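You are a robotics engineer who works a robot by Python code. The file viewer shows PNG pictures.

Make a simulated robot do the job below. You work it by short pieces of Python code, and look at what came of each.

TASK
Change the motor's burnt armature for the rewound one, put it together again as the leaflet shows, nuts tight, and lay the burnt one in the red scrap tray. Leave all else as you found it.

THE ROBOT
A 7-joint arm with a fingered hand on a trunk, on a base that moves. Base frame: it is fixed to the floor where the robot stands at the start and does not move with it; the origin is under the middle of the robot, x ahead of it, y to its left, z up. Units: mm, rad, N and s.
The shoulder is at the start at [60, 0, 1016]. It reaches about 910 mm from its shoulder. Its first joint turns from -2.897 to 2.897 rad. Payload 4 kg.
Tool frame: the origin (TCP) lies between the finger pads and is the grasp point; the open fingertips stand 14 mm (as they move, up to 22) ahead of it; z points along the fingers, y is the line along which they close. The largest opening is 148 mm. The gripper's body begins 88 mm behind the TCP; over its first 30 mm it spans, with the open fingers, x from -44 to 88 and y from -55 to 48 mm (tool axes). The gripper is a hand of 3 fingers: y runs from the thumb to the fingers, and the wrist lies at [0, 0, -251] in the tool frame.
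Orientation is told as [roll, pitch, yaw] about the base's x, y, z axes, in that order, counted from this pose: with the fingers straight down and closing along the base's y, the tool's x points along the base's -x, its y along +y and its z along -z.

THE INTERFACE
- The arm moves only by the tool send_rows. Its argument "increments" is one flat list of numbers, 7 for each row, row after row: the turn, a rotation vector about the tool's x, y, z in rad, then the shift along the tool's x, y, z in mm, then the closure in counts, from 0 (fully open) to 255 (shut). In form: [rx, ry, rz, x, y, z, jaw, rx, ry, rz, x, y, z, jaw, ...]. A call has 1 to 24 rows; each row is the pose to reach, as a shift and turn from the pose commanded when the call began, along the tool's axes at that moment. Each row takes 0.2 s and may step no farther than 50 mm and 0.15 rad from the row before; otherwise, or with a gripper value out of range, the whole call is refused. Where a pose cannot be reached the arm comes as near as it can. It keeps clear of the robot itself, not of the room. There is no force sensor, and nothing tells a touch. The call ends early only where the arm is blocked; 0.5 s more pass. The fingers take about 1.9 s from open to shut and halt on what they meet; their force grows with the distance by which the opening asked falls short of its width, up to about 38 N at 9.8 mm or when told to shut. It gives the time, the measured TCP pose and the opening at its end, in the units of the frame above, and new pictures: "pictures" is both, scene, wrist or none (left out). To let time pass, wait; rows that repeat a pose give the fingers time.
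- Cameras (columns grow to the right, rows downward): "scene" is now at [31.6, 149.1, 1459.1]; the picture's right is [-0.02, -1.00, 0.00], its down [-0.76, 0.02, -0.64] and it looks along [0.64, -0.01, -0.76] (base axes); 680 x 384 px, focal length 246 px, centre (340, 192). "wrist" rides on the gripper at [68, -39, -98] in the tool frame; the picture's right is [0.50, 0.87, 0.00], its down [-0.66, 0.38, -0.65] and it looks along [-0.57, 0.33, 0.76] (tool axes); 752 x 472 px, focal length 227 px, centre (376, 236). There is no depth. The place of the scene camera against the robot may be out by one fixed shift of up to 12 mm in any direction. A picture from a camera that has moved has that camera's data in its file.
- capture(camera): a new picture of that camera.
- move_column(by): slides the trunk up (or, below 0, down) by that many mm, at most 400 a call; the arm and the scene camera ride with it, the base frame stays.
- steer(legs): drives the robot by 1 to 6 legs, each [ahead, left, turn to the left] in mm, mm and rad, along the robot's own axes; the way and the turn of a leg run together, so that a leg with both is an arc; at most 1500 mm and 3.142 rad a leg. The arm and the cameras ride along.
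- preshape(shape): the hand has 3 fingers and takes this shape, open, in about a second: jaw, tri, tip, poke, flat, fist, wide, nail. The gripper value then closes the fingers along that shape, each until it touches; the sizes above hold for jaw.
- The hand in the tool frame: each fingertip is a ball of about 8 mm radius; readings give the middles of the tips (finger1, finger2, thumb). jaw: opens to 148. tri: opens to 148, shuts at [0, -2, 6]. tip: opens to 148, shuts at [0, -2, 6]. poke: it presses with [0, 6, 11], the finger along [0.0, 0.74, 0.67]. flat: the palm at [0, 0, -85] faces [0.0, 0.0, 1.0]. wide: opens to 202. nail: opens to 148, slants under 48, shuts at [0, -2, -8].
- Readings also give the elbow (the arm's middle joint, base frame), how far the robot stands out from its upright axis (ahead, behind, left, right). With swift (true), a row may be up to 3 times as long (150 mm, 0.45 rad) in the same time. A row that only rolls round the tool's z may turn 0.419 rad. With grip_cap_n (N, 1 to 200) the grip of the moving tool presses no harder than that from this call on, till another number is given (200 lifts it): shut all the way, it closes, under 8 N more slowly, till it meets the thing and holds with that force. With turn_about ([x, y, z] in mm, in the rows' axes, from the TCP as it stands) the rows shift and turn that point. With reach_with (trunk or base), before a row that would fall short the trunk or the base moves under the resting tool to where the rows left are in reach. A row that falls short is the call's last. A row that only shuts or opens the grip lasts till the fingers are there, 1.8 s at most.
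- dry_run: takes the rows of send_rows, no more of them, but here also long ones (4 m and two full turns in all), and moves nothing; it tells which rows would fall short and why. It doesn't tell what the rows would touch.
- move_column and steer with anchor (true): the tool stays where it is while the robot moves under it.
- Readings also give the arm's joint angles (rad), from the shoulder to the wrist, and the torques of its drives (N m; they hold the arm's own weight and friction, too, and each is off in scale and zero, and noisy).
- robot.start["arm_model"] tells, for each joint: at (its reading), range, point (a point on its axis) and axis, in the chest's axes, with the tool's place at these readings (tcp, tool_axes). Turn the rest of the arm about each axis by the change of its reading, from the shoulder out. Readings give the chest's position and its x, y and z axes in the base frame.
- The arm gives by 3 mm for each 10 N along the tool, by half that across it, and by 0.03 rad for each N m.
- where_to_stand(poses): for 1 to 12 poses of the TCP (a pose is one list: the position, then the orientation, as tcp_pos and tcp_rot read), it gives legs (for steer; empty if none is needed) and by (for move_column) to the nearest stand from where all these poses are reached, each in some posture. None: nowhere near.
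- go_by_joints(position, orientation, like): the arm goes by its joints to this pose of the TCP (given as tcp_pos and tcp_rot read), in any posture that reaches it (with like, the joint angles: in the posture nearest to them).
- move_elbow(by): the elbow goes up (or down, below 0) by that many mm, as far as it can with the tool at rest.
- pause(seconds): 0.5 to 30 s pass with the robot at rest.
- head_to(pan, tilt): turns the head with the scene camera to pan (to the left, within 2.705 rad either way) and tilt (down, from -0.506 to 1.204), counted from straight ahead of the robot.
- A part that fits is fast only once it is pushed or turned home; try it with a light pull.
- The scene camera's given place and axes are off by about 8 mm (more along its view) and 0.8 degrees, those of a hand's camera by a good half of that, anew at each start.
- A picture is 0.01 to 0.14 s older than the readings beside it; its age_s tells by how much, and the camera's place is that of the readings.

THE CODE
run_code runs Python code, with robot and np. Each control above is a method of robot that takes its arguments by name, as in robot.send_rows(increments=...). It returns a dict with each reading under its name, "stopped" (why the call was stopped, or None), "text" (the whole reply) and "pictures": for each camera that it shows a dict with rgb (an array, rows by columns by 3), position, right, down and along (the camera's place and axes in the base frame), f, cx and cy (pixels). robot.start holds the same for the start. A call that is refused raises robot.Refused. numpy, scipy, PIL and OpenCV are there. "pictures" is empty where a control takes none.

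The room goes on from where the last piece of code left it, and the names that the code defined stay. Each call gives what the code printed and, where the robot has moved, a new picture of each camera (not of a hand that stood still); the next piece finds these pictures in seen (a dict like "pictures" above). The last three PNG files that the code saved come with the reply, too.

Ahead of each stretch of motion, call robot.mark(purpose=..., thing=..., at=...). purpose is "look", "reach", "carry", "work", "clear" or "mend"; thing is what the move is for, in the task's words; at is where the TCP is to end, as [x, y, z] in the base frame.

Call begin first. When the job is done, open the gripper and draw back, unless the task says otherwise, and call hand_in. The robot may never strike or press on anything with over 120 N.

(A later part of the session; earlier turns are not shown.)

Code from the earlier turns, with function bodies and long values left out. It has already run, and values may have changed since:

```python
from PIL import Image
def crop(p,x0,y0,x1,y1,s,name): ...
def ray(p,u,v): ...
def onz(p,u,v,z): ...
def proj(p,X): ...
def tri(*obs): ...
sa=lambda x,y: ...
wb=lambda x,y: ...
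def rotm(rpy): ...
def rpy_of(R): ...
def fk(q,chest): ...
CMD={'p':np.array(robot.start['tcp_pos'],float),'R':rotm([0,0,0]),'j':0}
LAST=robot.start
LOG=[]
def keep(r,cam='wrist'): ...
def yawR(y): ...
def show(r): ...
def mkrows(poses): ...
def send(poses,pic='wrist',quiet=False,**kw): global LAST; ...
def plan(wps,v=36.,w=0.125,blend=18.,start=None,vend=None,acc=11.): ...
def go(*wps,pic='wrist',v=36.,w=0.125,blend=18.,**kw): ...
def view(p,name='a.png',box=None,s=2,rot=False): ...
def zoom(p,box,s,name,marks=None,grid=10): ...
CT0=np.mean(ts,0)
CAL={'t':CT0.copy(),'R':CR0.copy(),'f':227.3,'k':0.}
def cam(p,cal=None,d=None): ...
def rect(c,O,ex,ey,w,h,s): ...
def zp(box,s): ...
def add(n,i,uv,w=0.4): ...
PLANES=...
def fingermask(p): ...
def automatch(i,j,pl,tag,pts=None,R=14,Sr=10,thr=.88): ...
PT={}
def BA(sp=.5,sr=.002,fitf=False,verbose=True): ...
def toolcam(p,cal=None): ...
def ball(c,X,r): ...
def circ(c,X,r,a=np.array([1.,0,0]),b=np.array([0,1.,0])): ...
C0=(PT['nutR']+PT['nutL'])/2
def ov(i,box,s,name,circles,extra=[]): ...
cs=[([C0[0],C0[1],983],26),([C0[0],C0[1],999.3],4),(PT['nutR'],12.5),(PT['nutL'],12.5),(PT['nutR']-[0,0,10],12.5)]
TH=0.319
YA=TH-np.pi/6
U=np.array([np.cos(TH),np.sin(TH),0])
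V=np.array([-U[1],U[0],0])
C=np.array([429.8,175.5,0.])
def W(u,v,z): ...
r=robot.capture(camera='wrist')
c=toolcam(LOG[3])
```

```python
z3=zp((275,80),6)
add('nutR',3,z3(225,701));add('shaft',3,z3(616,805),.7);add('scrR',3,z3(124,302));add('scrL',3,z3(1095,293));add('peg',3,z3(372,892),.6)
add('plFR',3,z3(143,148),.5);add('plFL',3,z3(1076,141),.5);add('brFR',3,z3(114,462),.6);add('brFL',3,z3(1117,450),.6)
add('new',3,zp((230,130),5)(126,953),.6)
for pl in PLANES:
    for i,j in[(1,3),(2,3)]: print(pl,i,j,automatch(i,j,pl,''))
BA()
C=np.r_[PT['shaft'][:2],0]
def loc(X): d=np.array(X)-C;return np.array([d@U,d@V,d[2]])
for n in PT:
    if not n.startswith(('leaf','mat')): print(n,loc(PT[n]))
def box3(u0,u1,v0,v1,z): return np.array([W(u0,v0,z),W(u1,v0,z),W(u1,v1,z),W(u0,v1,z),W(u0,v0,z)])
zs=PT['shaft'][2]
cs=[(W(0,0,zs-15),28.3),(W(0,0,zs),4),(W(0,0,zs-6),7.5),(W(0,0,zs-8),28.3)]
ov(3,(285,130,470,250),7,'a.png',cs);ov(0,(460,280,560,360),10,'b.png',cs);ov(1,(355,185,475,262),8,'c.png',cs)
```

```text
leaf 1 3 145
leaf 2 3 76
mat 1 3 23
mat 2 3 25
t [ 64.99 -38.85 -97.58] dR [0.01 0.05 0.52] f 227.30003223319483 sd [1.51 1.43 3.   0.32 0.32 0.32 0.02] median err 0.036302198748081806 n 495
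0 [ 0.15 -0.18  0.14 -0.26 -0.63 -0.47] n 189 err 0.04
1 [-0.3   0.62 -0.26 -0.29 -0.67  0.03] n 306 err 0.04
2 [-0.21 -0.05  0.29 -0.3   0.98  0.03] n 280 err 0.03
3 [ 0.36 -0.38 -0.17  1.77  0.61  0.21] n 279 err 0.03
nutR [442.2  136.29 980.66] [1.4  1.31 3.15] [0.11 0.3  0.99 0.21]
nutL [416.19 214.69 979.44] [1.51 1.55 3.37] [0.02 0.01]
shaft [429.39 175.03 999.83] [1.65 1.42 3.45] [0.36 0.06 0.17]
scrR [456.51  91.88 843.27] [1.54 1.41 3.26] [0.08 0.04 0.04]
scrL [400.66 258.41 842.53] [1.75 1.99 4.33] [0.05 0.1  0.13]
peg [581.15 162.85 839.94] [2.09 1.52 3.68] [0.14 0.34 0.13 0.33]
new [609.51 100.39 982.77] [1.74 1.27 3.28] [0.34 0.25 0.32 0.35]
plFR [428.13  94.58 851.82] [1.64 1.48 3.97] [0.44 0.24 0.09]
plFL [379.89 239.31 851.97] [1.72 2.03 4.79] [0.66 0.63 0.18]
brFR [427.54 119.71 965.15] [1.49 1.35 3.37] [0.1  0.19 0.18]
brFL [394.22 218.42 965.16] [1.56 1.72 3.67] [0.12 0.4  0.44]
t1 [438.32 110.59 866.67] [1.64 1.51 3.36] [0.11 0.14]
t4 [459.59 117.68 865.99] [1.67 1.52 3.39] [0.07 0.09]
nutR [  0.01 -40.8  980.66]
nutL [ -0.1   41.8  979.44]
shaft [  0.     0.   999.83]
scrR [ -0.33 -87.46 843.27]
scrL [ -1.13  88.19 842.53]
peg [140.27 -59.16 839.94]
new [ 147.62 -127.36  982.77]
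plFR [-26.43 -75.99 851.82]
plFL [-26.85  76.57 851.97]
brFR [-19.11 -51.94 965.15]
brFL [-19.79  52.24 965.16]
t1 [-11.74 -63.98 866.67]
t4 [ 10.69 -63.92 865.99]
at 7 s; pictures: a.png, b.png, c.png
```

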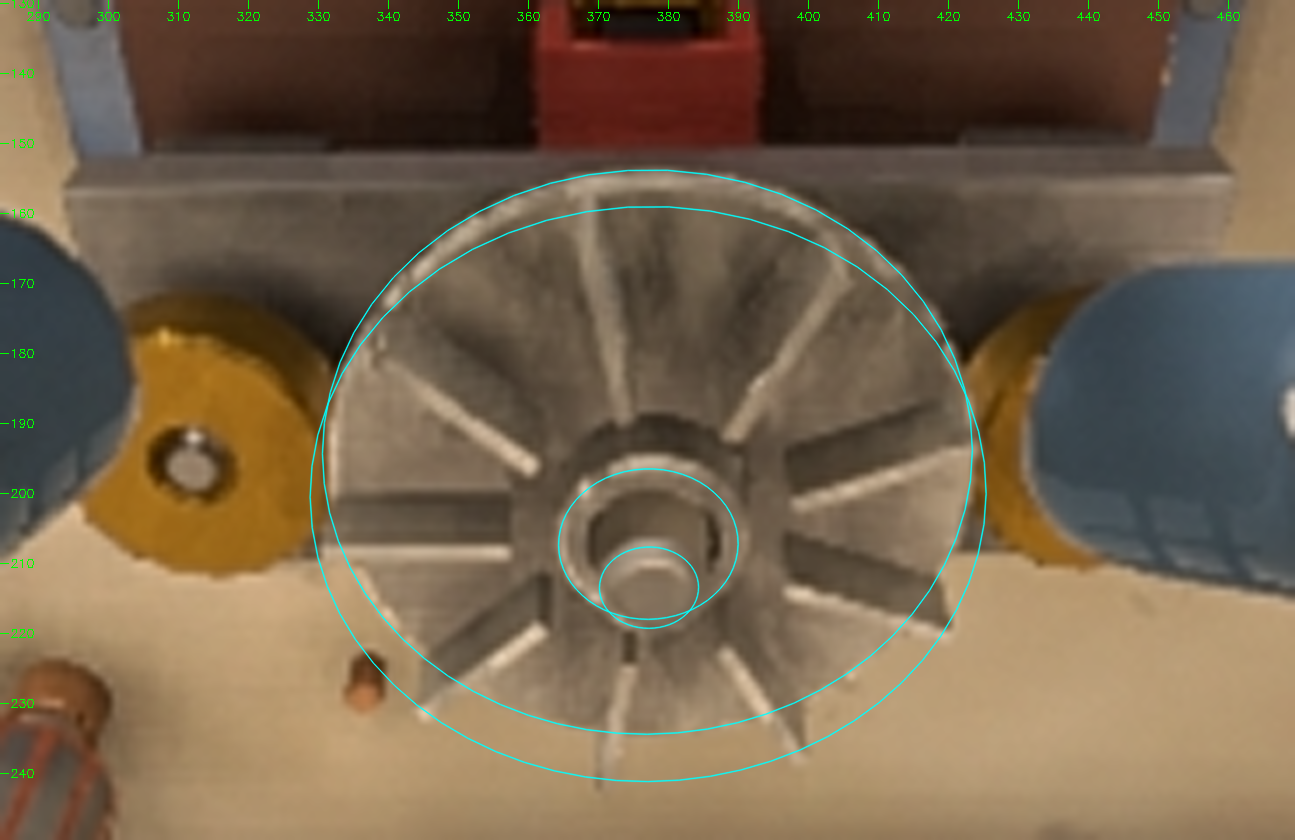

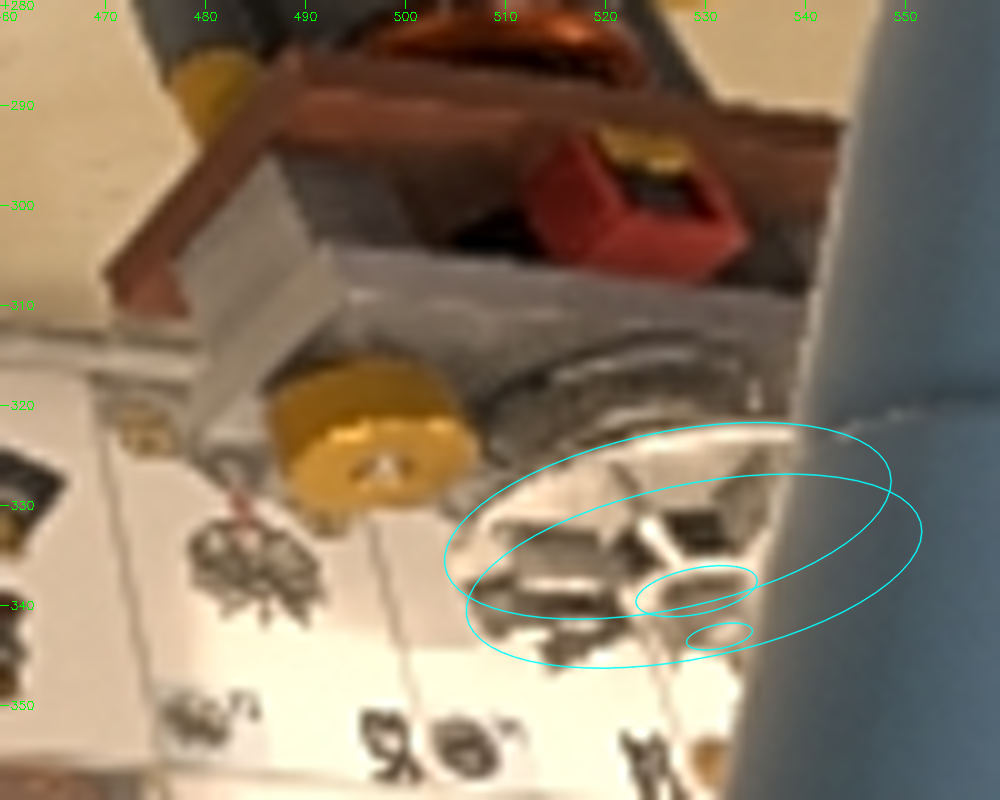

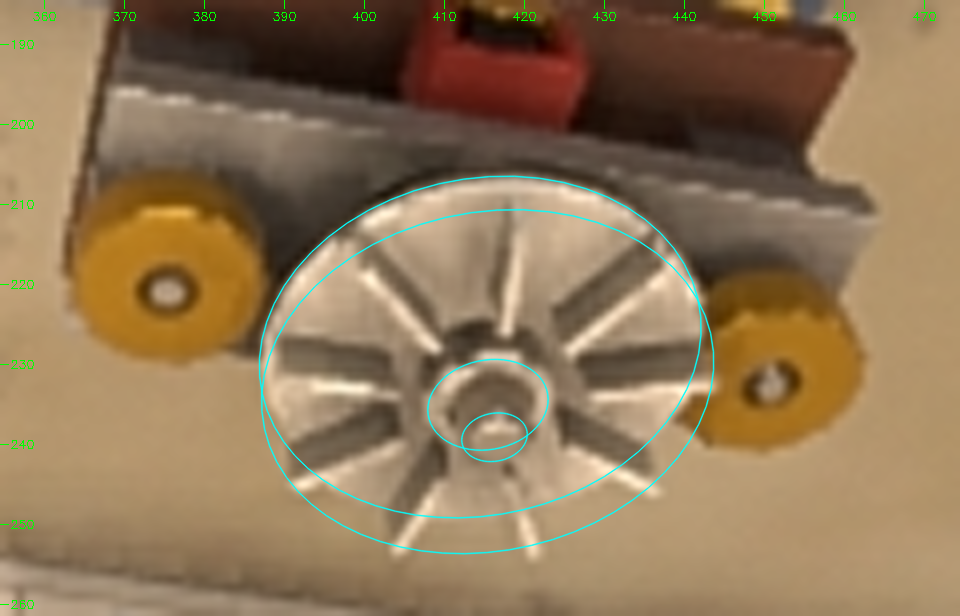

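```python
robot.mark(purpose='reach',thing='fan of the motor',at=W(0,0,990).tolist())
r=go((W(0,0,990),YA,122),pic=None,v=10)
def grip(j,cap=None,pic='wrist',n=1,**kw):
    if cap: kw['grip_cap_n']=cap
    return send([(CMD['p'],CMD['R'],j)]*n,pic=pic,**kw)
r=grip(255,15)
c=toolcam(LOG[-1])
zoom(LOG[-1],(250,130,510,310),5,'a.png',[ball(c,t,8) for t in LOG[-1]['tips']]+[proj(c,[0,0,6])],grid=20)
```

```text
t 7.6 pos [429.8, 174.4, 990.0] rot [-0.001, 0.0, -0.205] w 77.0 stop None 
 cmd [429.39 175.03 990.  ] [0.0, 0.0, -0.205] 122.0 tips [[39.9, 22.8, 6.3], [-40.8, 23.1, 6.2], [0.1, -46.4, 6.0]] 
 q [-0.284, 0.192, 0.175, 1.803, -0.035, 1.15, -0.895] tau [0.25, -9.96, 0.19, -6.36, -0.02, 0.05, -0.06]
t 9.9 pos [430.3, 175.0, 991.8] rot [0.001, 0.0, -0.203] w 40.4 stop None 
 cmd [429.39 175.03 990.  ] [0.0, 0.0, -0.205] 255 tips [[25.0, 14.0, 6.4], [-23.3, 12.8, 6.6], [0.2, -25.2, 4.8]] 
 q [-0.286, 0.192, 0.176, 1.799, -0.035, 1.154, -0.895] tau [0.4, -8.47, 0.0, -5.17, -0.22, 0.3, 0.0]
 pic 4
at 10 s; pictures: scene, wrist, a.png
```

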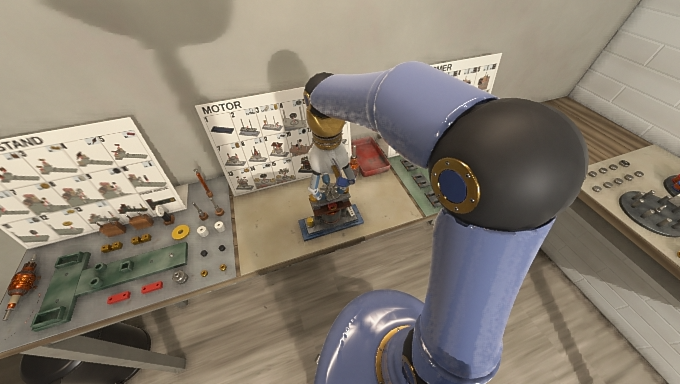

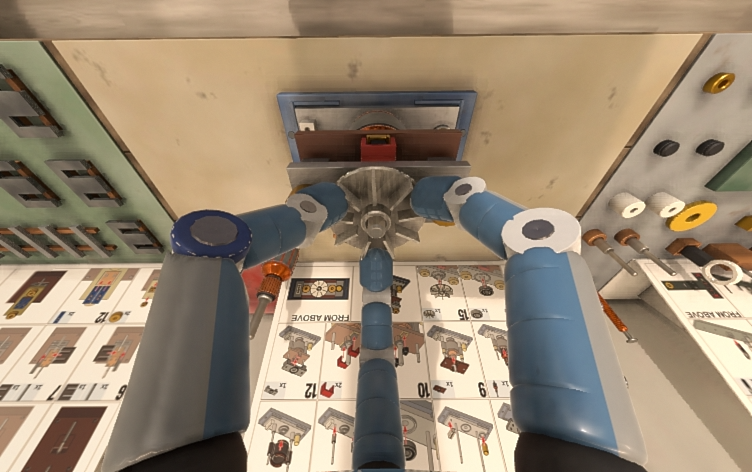

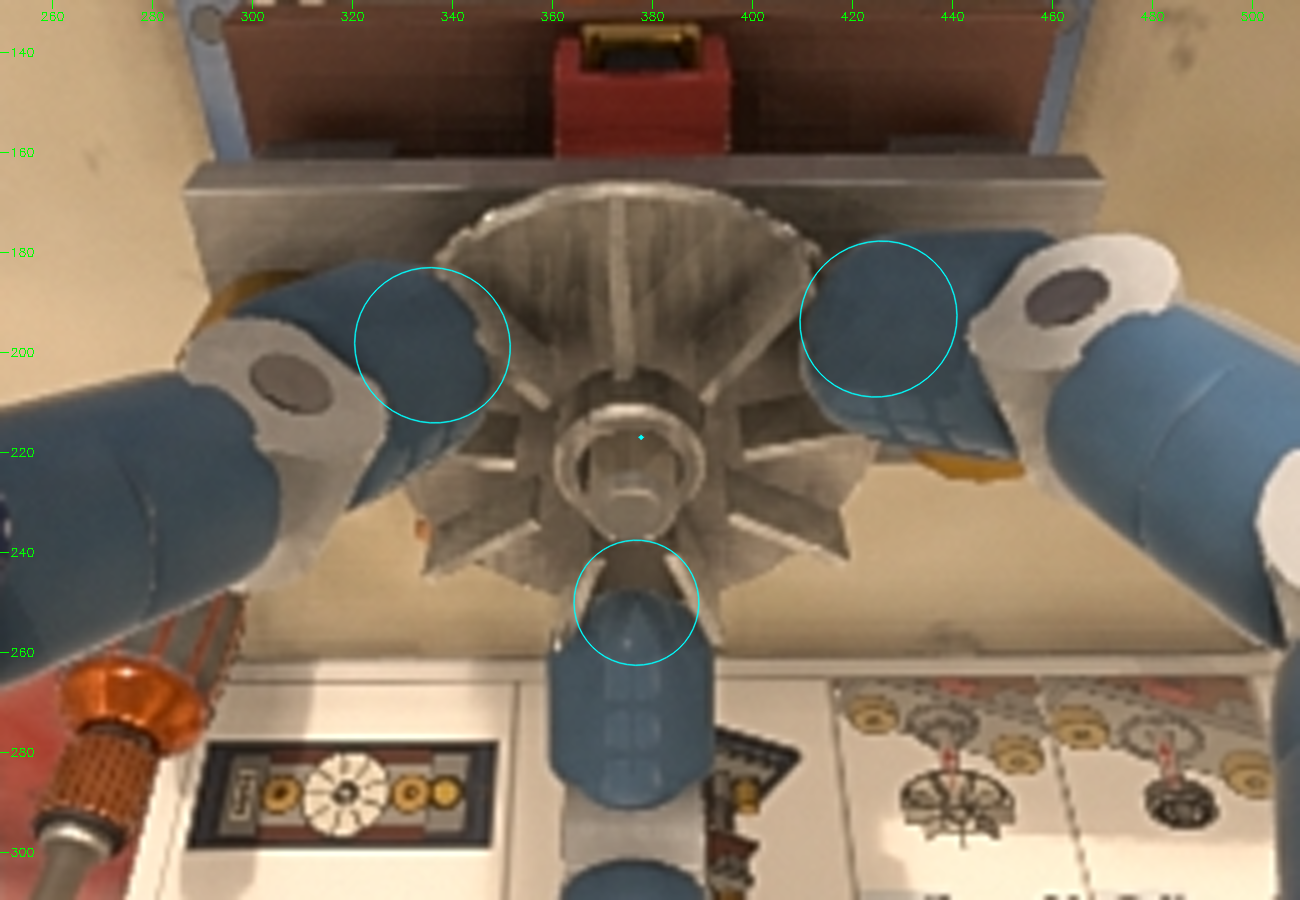

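```python
def calz(tz): 
    c=dict(CAL);c['t']=np.r_[CAL['t'][:2],tz];return c
ims=[]
for tz in(-94,-91):
    c=toolcam(LOG[4],calz(tz))
    zoom(LOG[4],(280,165,480,300),4,'t.png',[ball(c,t,8) for t in LOG[4]['tips']],grid=20);a=np.array(Image.open('t.png'))
    p=r_=robot.start
    ims.append(a)
Image.fromarray(np.hstack(ims)).save('a.png')
ims=[]
for tz in(-94,-91):
    c=toolcam(LOG[2],calz(tz))
    zoom(LOG[2],(130,105,630,335),3,'t.png',[ball(c,t,8) for t in LOG[2]['tips']],grid=20);ims.append(np.array(Image.open('t.png')))
Image.fromarray(np.vstack(ims)).save('b.png')
S=seen['scene'];zoom(S,(295,140,375,245),10,'c.png')
```

```text
at 10 s; pictures: t.png, b.png, c.png
```

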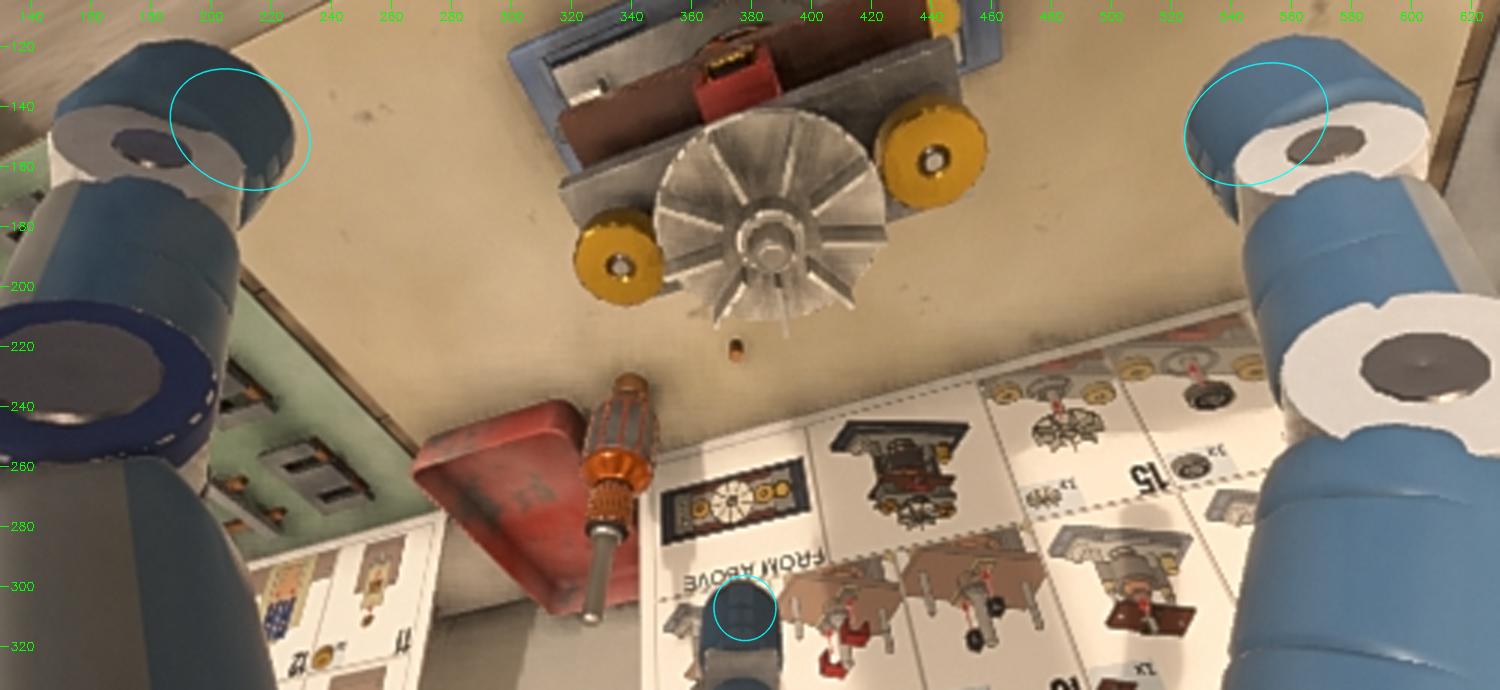

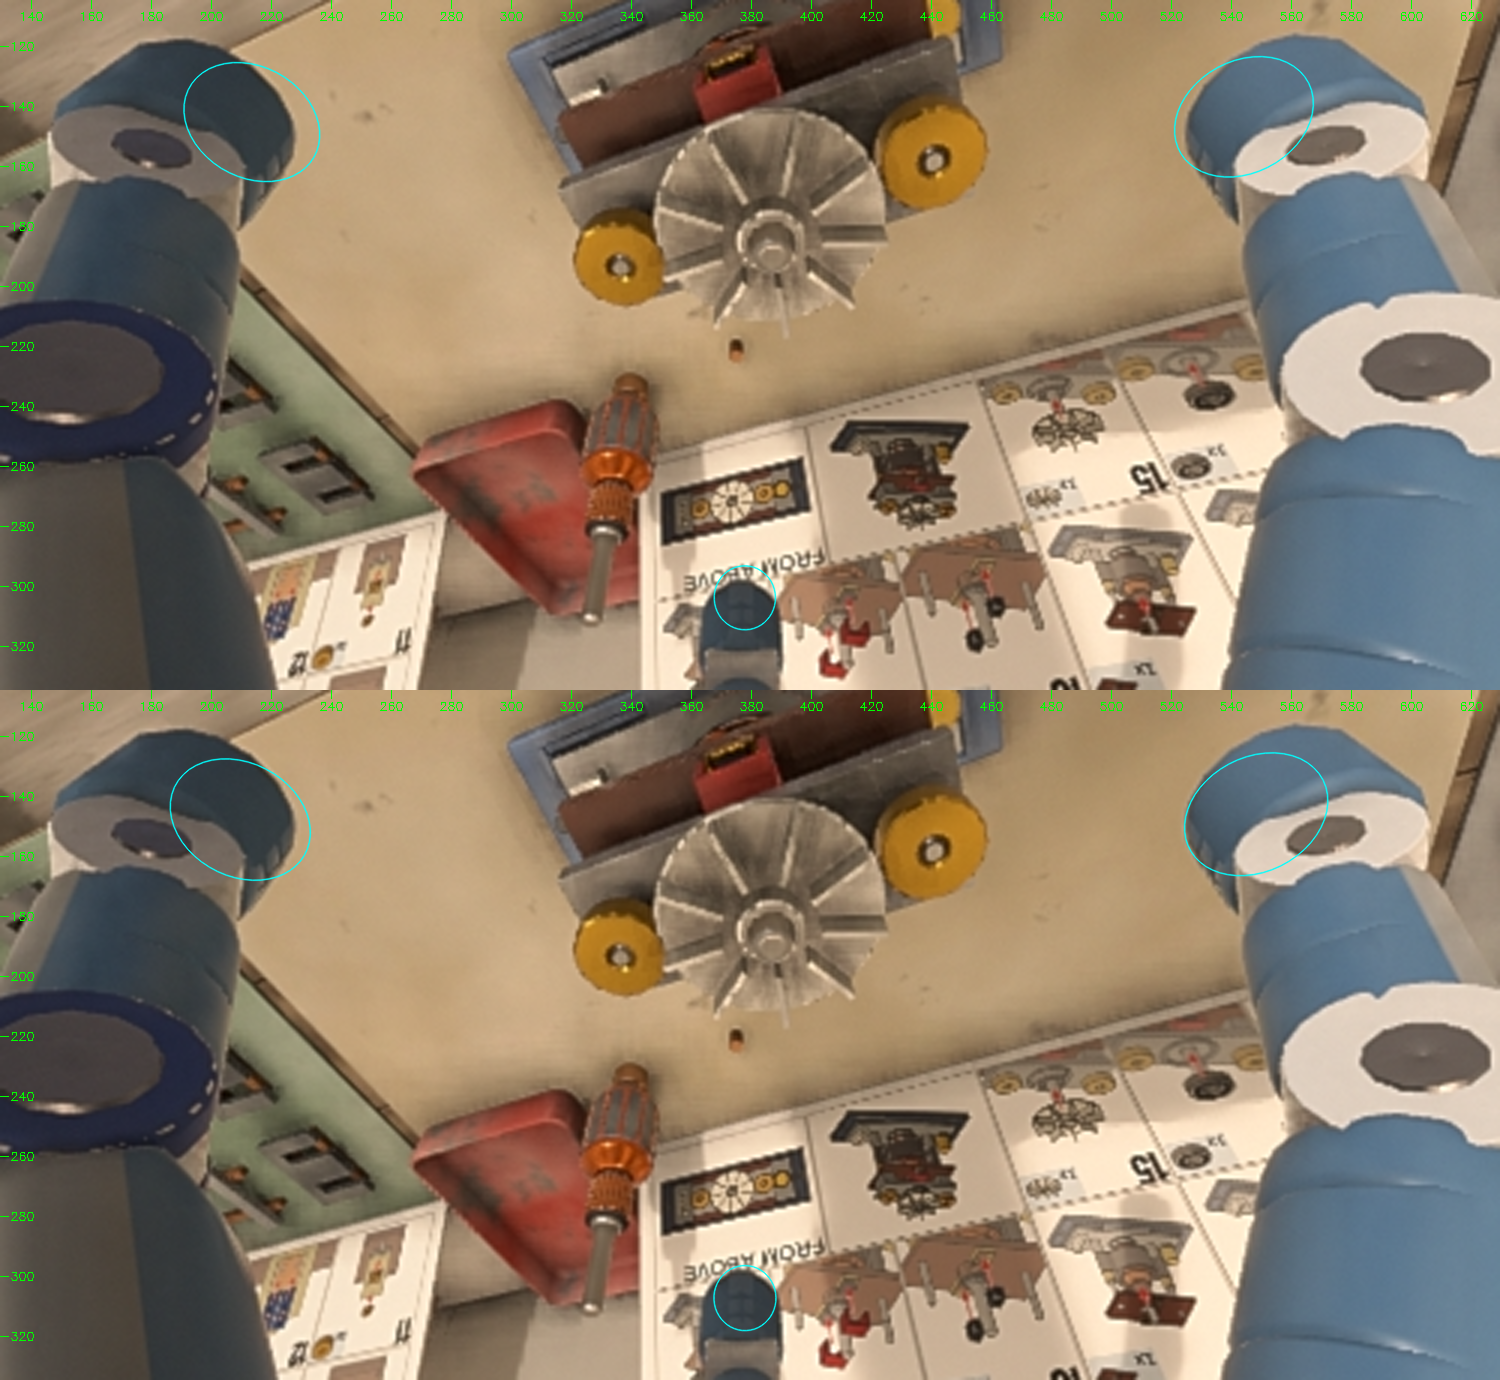

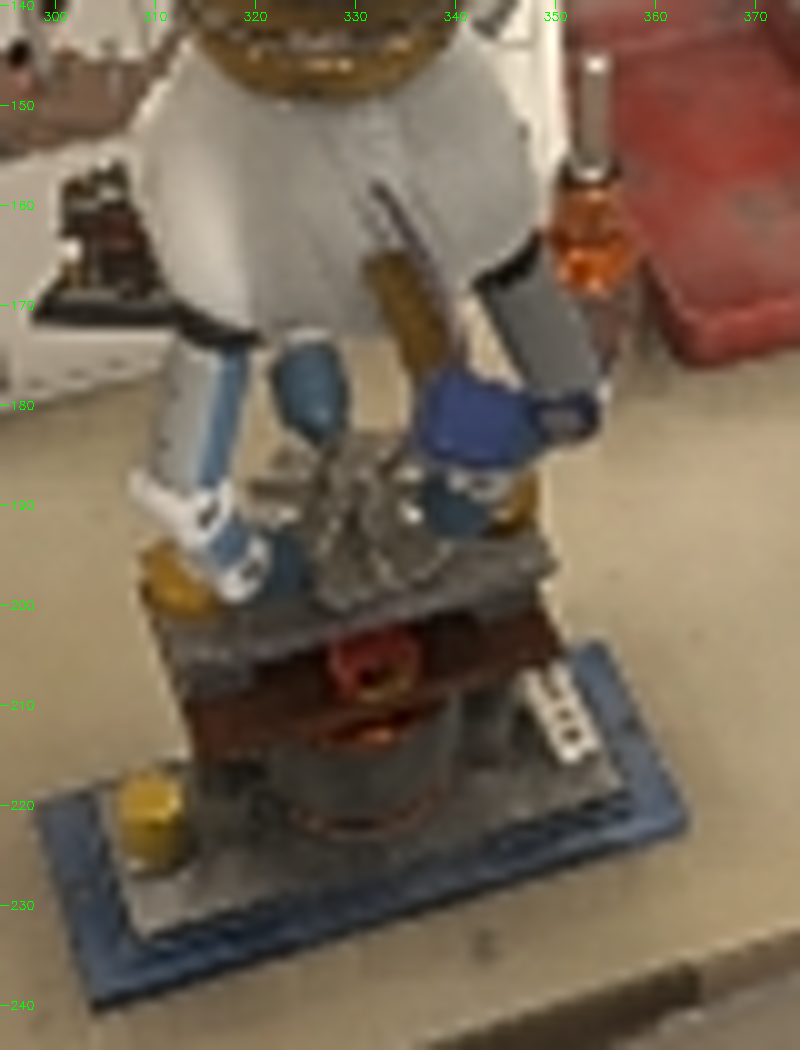

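```python
CT0[2]=-92.;CAL['t'][2]=-92.
for pl in PLANES: PLANES[pl]['O']=PLANES[pl]['O']-[0,0,7.]
BA(verbose=False);print(CAL['t'],PT['shaft'])
robot.mark(purpose='work',thing='fan of the motor',at=W(0,0,1000).tolist())
r=go((W(0,0,1000),YA,255),v=4)
zoom(LOG[-1],(250,130,510,310),5,'a.png',grid=20)
```

```text
[ 64.96 -38.88 -92.04] [429.41 175.   994.29]
t 10.9 pos [430.9, 174.9, 1000.1] rot [-0.001, 0.0, -0.205] w 40.0 stop None 
 cmd [ 429.39  175.03 1000.  ] [0.0, 0.0, -0.205] 255.0 tips [[25.0, 14.0, 6.4], [-23.3, 12.8, 6.6], [0.2, -25.2, 4.8]] 
 q [-0.286, 0.183, 0.176, 1.78, -0.033, 1.18, -0.895] tau [0.06, -9.82, 0.29, -6.86, -0.11, 0.13, 0.01]
 pic 5
at 11 s; pictures: scene, wrist, a.png
```

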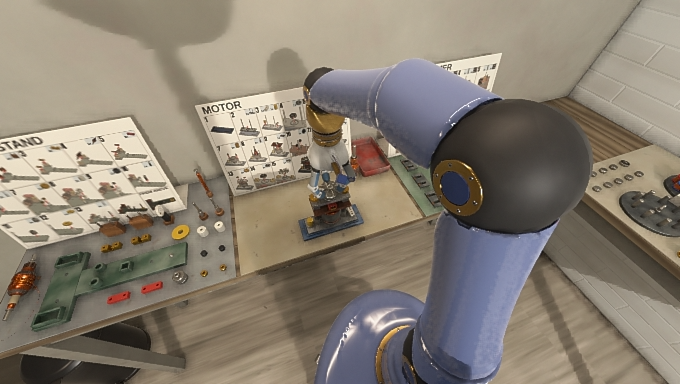

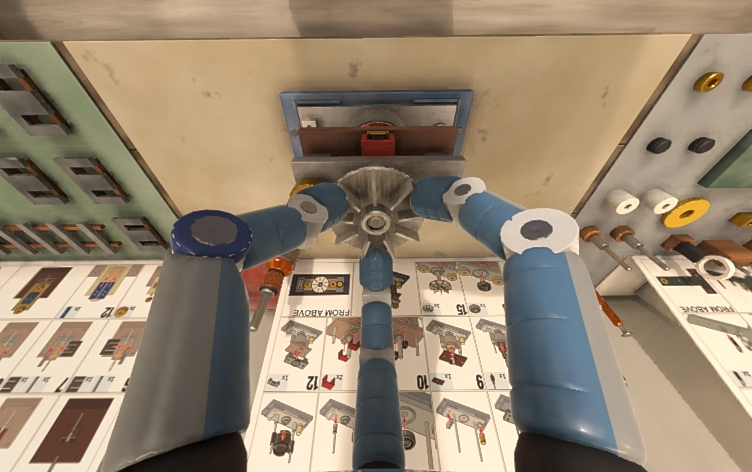

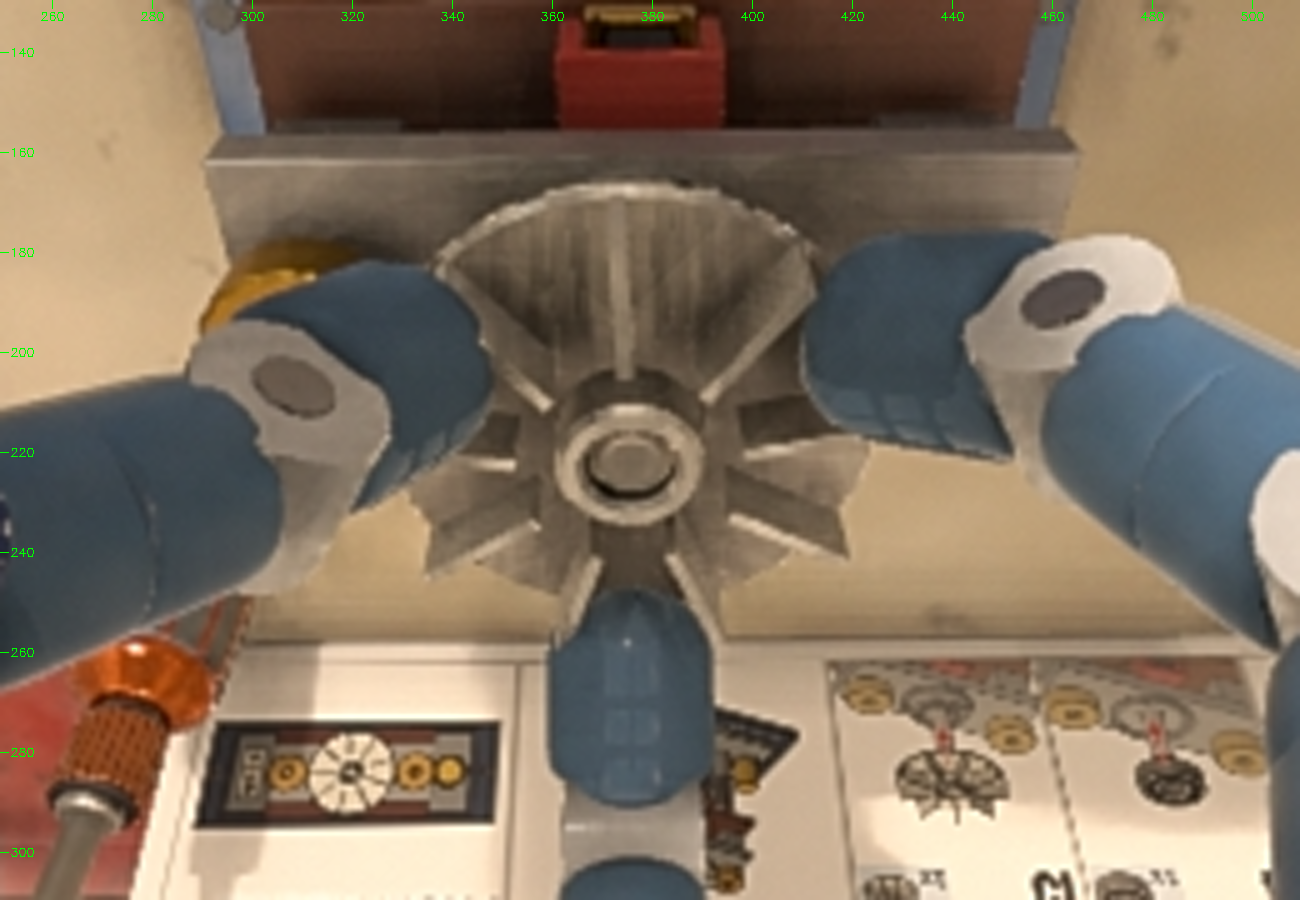

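```python
print(np.sort([PT[n][2] for n in PT if n.startswith('mat') and abs(loc(PT[n])[1])<260 and PT[n][2]<835]))
FANGRIP=dict(p=np.array([430.3,175.0,991.8]),tips=LAST['fingertips'],img=5)
robot.mark(purpose='carry',thing='fan of the motor',at=W(-10,225,850).tolist())
r=go((W(0,0,1022),YA,255,14),(W(0,85,1022),YA,255),blend=10)
zoom(LOG[-1],(170,70,430,270),5,'a.png',grid=20)
```

```text
[818.94 824.4  824.71 824.76 825.47 825.6  825.77 826.11 826.99 827.06
 827.82 828.04 828.34 830.31 830.55 831.62 834.51]
t 12.7 pos [404.3, 254.9, 1022.5] rot [-0.002, 0.0, -0.205] w 39.6 stop None 
 cmd [ 402.74  255.74 1022.  ] [0.0, 0.0, -0.205] 255.0 tips [[24.9, 12.6, 5.8], [-23.3, 12.8, 6.6], [0.2, -25.2, 4.8]] 
 q [-0.424, 0.225, 0.255, 1.662, -0.059, 1.264, -0.675] tau [0.53, -10.66, 0.47, -6.6, 0.05, 0.0, -0.03]
 pic 6
at 13 s; pictures: scene, wrist, a.png
```

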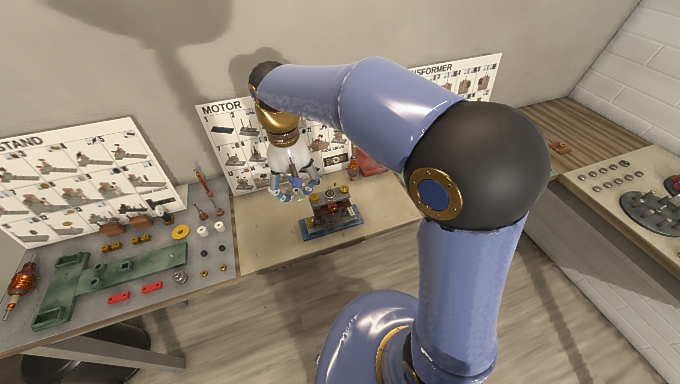

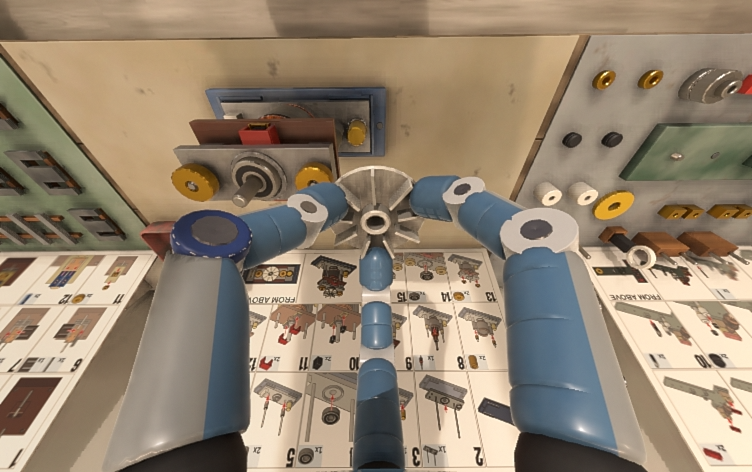

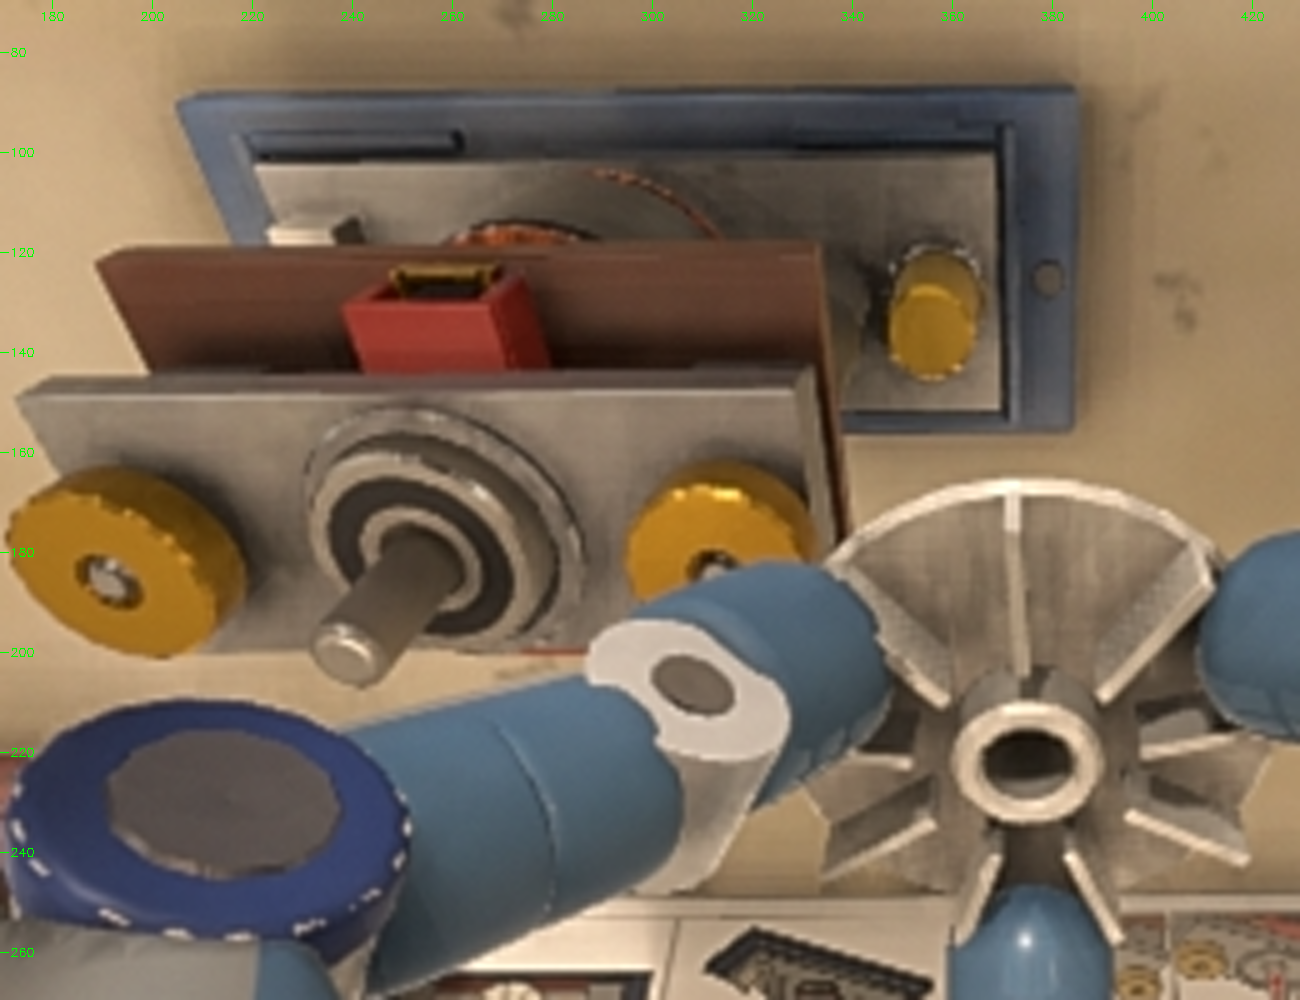

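```python
z6=zp((170,70),5)
add('nutR',6,z6(108,579));add('shaft',6,z6(349,652),.6);add('scrL',6,z6(1048,278));add('plFR',6,z6(255,167),.5);add('plFL',6,z6(995,153),.5);add('brFR',6,z6(18,399),.6);add('brFL',6,z6(795,389),.6)
for pl in PLANES:
    for i,j in[(1,6),(3,6),(3,5)]: print(pl,i,j,automatch(i,j,pl,''))
BA()
C=np.r_[PT['shaft'][:2],0]
for n in PT:
    if not n.startswith(('leaf','mat')): print(n,loc(PT[n]))
c=cam(LOG[6])
def onaxis(c,uv,P):
    o,d=ray(c,*uv);t=((P[:2]-o[:2])@d[:2])/(d[:2]@d[:2]);X=o+t*d;return X,np.linalg.norm(X[:2]-P[:2])
print('bearing top',onaxis(c,z6(421,553),C))
cs=[(W(0,0,972),15),(W(0,0,972),7),(W(0,0,963),19),(W(0,0,963),15)]
ov(6,(170,130,340,215),8,'a.png',cs)
print(np.sort([PT[n][2] for n in PT if n.startswith('mat') and abs(loc(PT[n])[1])<260 and PT[n][2]<835]))
```

```text
leaf 1 6 109
leaf 3 6 79
leaf 3 5 138
mat 1 6 3
mat 3 6 15
mat 3 5 83
t [ 63.98 -38.68 -92.07] dR [-0.01  0.16  0.73] f 227.30008062381387 sd [1.37 1.33 3.   0.31 0.26 0.27 0.02] median err 0.03270924225815165 n 857
0 [ 0.19 -0.05  0.1  -0.55 -0.86 -0.74] n 189 err 0.04
1 [-0.16  0.44 -0.15 -0.9  -1.42 -0.7 ] n 417 err 0.04
2 [-0.14 -0.18  0.42 -0.53  0.92 -0.22] n 280 err 0.03
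3 [ 0.45 -0.69  0.18  1.22  0.26 -0.18] n 530 err 0.03
5 [-0.32  0.09 -0.19  1.76 -0.01  0.76] n 221 err 0.03
6 [-0.    0.39 -0.36  0.23  1.3   0.85] n 213 err 0.03
nutR [442.64 136.14 976.17] [1.3  1.25 3.08] [0.21 0.23 1.05 0.39 0.19]
nutL [416.96 214.21 975.04] [1.41 1.44 3.31] [0.06 0.04]
shaft [430.18 174.77 994.82] [1.37 1.28 3.11] [0.19 0.19 0.46 0.39]
scrR [457.23  92.07 838.57] [1.46 1.34 3.22] [0.13 0.06 0.06]
scrL [401.63 257.98 838.89] [1.55 1.53 3.48] [0.1  0.12 0.09 0.1 ]
peg [581.71 162.72 835.3 ] [2.04 1.45 3.64] [0.15 0.34 0.12 0.34]
new [609.95 100.11 977.71] [1.71 1.25 3.25] [0.35 0.28 0.36 0.34]
plFR [429.19  94.8  846.9 ] [1.5  1.39 3.46] [0.29 0.4  0.35 0.76]
plFL [380.78 239.22 847.4 ] [1.54 1.52 3.6 ] [0.55 0.9  0.14 0.42]
brFR [428.01 119.78 961.16] [1.34 1.29 3.14] [0.19 0.35 0.22 0.37]
brFL [395.21 218.05 960.71] [1.39 1.36 3.16] [0.09 0.31 0.45 0.09]
t1 [439.17 110.82 861.83] [1.54 1.44 3.33] [0.1  0.12]
t4 [460.42 117.86 861.17] [1.58 1.46 3.36] [0.08 0.1 ]
nutR [ -0.28 -40.59 976.17]
nutL [ -0.18  41.6  975.04]
shaft [  0.     0.   994.82]
scrR [ -0.25 -87.01 838.57]
scrL [ -1.01  87.96 838.89]
peg [140.11 -58.97 835.3 ]
new [ 147.29 -127.27  977.71]
plFR [-26.02 -75.63 846.9 ]
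plFL [-26.7   76.69 847.4 ]
brFR [-19.31 -51.54 961.16]
brFL [-19.63  52.06 960.71]
t1 [-11.52 -63.55 861.83]
t4 [ 10.87 -63.52 861.17]
bearing top (array([429.59, 173.77, 970.17]), np.float64(1.1593660602397438))
[810.99 824.69 825.26 826.35 826.39 826.42 826.57 826.59 826.62 826.88
 827.06 827.08 827.61 827.88 827.99 828.56 829.46 829.65 830.96 832.2
 832.31 834.21]
at 13 s; pictures: a.png
```

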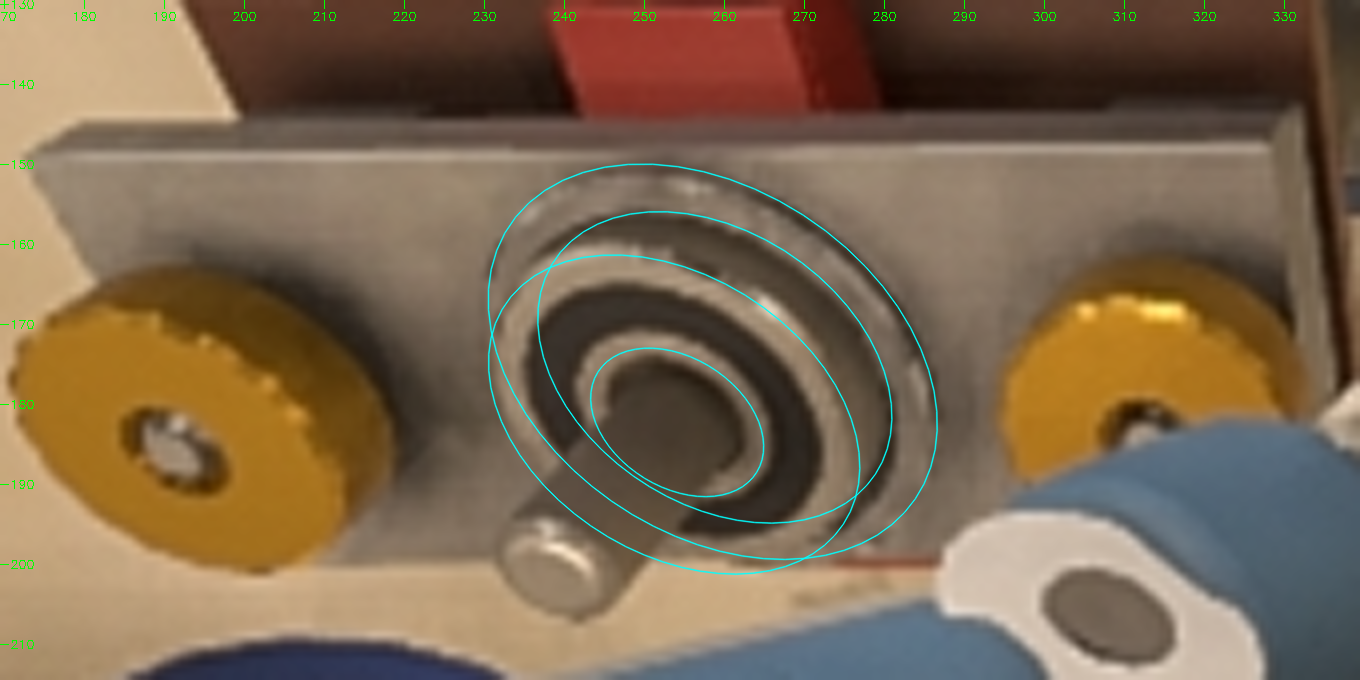

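```python
ZM=827.
PFAN=W(-15,225,0)
robot.mark(purpose='carry',thing='fan of the motor',at=(PFAN+[0,0,848]).tolist())
r=go((W(-8,190,1000),YA,255),(PFAN+[0,0,870],YA,255),(PFAN+[0,0,848],YA,255,6),blend=50)
zoom(LOG[-1],(250,130,510,310),5,'a.png',grid=20)
```

```text
t 15.9 pos [346.6, 383.1, 846.6] rot [-0.001, 0.0, -0.205] w 39.6 stop None 
 cmd [345.37 383.72 848.  ] [0.0, 0.0, -0.205] 255.0 tips [[24.9, 12.6, 5.8], [-23.3, 12.8, 6.6], [0.2, -25.2, 4.8]] 
 q [-0.707, 0.574, 0.297, 1.724, -0.208, 0.873, -0.274] tau [0.24, -13.76, 1.16, -5.29, -0.09, -0.02, -0.02]
 pic 7
at 16 s; pictures: scene, wrist, a.png
```

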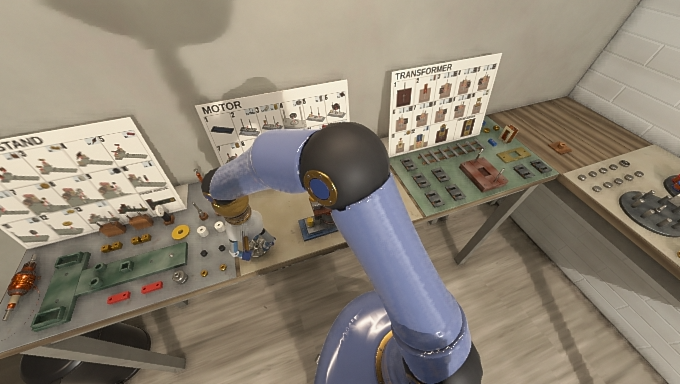

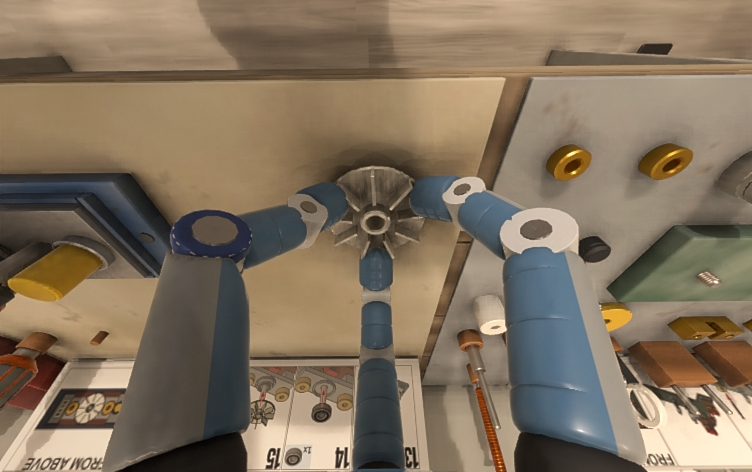

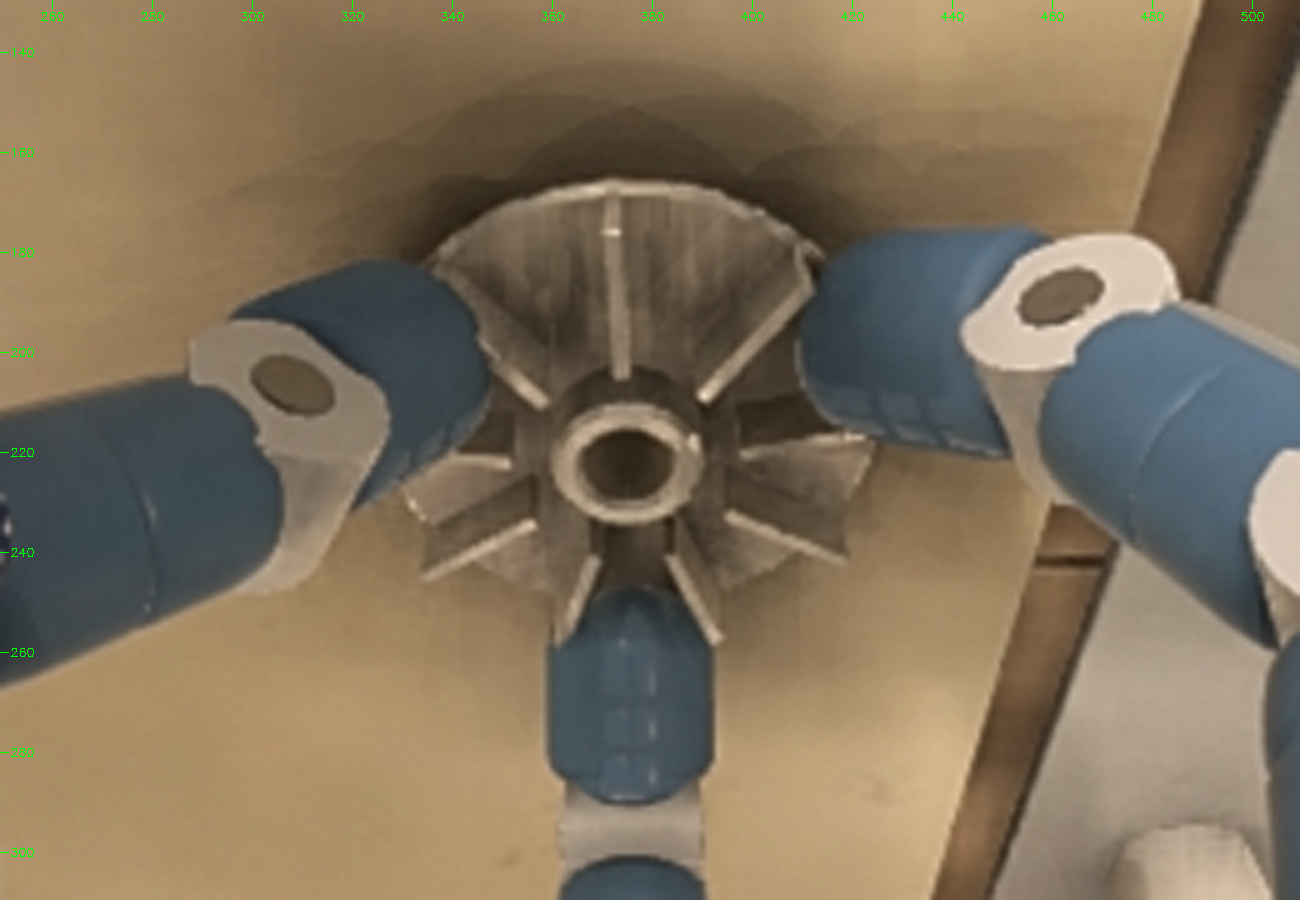

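```python
CH=np.array(robot.start['chest position'])
def jac(q):
    q=np.array(q,float);p0,R_,pts0=fk(q,CH);Js=[]
    for i in range(7):
        d=q.copy();d[i]+=1e-4;p1,R1,pts1=fk(d,CH);Js.append(np.vstack([pts1[3],pts1[5],p1])-np.vstack([pts0[3],pts0[5],p0]))
    return np.array(Js)/1e-4/1000   # joint, point, xyz
FREE=[([0.037,-0.183,-0.326,2.059,-0.061,1.257,-1.909],[0.17,-4.26,0.63,-6.78,-0.06,0.04,-0.02]),([-0.223,-0.054,0.084,1.841,0.003,1.356,-1.264],[0.26,-7.09,-0.34,-6.41,0.03,-0.04,-0.05]),([-0.304,0.134,0.141,1.714,-0.019,1.292,-0.574],[0.47,-9.52,0.13,-6.57,0.05,0,-0.04]),([-0.286,0.178,0.176,1.763,-0.033,1.204,-0.895],[0.11,-9.88,0.2,-6.66,-0.02,0.05,0.04]),([-0.284,0.192,0.175,1.803,-0.035,1.15,-0.895],[0.25,-9.96,0.19,-6.36,-0.02,0.05,-0.06]),([-0.424,0.225,0.255,1.662,-0.059,1.264,-0.675],[0.53,-10.66,0.47,-6.6,0.05,0,-0.03])]
def fitg():
    A=[];b=[]
    for q,t in FREE:
        J=jac(q)
        for i in(1,2,3):
            A.append([J[i,0,2],J[i,1,2]]+[float(i==k) for k in(1,2,3)]);b.append(t[i])
    A=np.array(A);b=np.array(b);reg=np.c_[np.zeros((3,2)),np.eye(3)*.3]
    g=np.linalg.lstsq(np.vstack([A,reg]),np.r_[b,0,0,0],rcond=None)[0];return g,b-A@g
G,e=fitg();print(G,e)
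def force(r=None):
    r=r or LAST;J=jac(r['joint angles']);t=np.array(r['joint torques'])
    e=np.array([t[i]-(J[i,0,2]*G[0]+J[i,1,2]*G[1]+G[1+i]) for i in(1,2,3)]);jz=J[1:4,2,2]
    return round(float(-(e@jz)/(jz@jz)),1),e
print('Fz up',force())
print(force({'joint angles':[-0.286,0.192,0.176,1.799,-0.035,1.154,-0.895],'joint torques':[0.4,-8.47,0.0,-5.17,-0.22,0.3,0.0]}))
ims=[rect(cam(LOG[i]),W(160,400,ZM),-V,-U,400,260,2.)[0] for i in(2,6,7)]
Image.fromarray(np.vstack(ims)).save('a.png')
```

```text
[24.06 20.13  0.46 -0.04 -0.16] [ 0.19  0.23 -0.21 -0.26 -0.26  0.27 -0.02  0.02  0.06  0.09 -0.01 -0.16
  0.11 -0.04  0.04 -0.07  0.05 -0.02]
Fz up (0.6, array([ 0.26, -0.09,  0.23]))
(4.0, array([ 1.61, -0.23,  1.24]))
at 16 s; pictures: a.png
```

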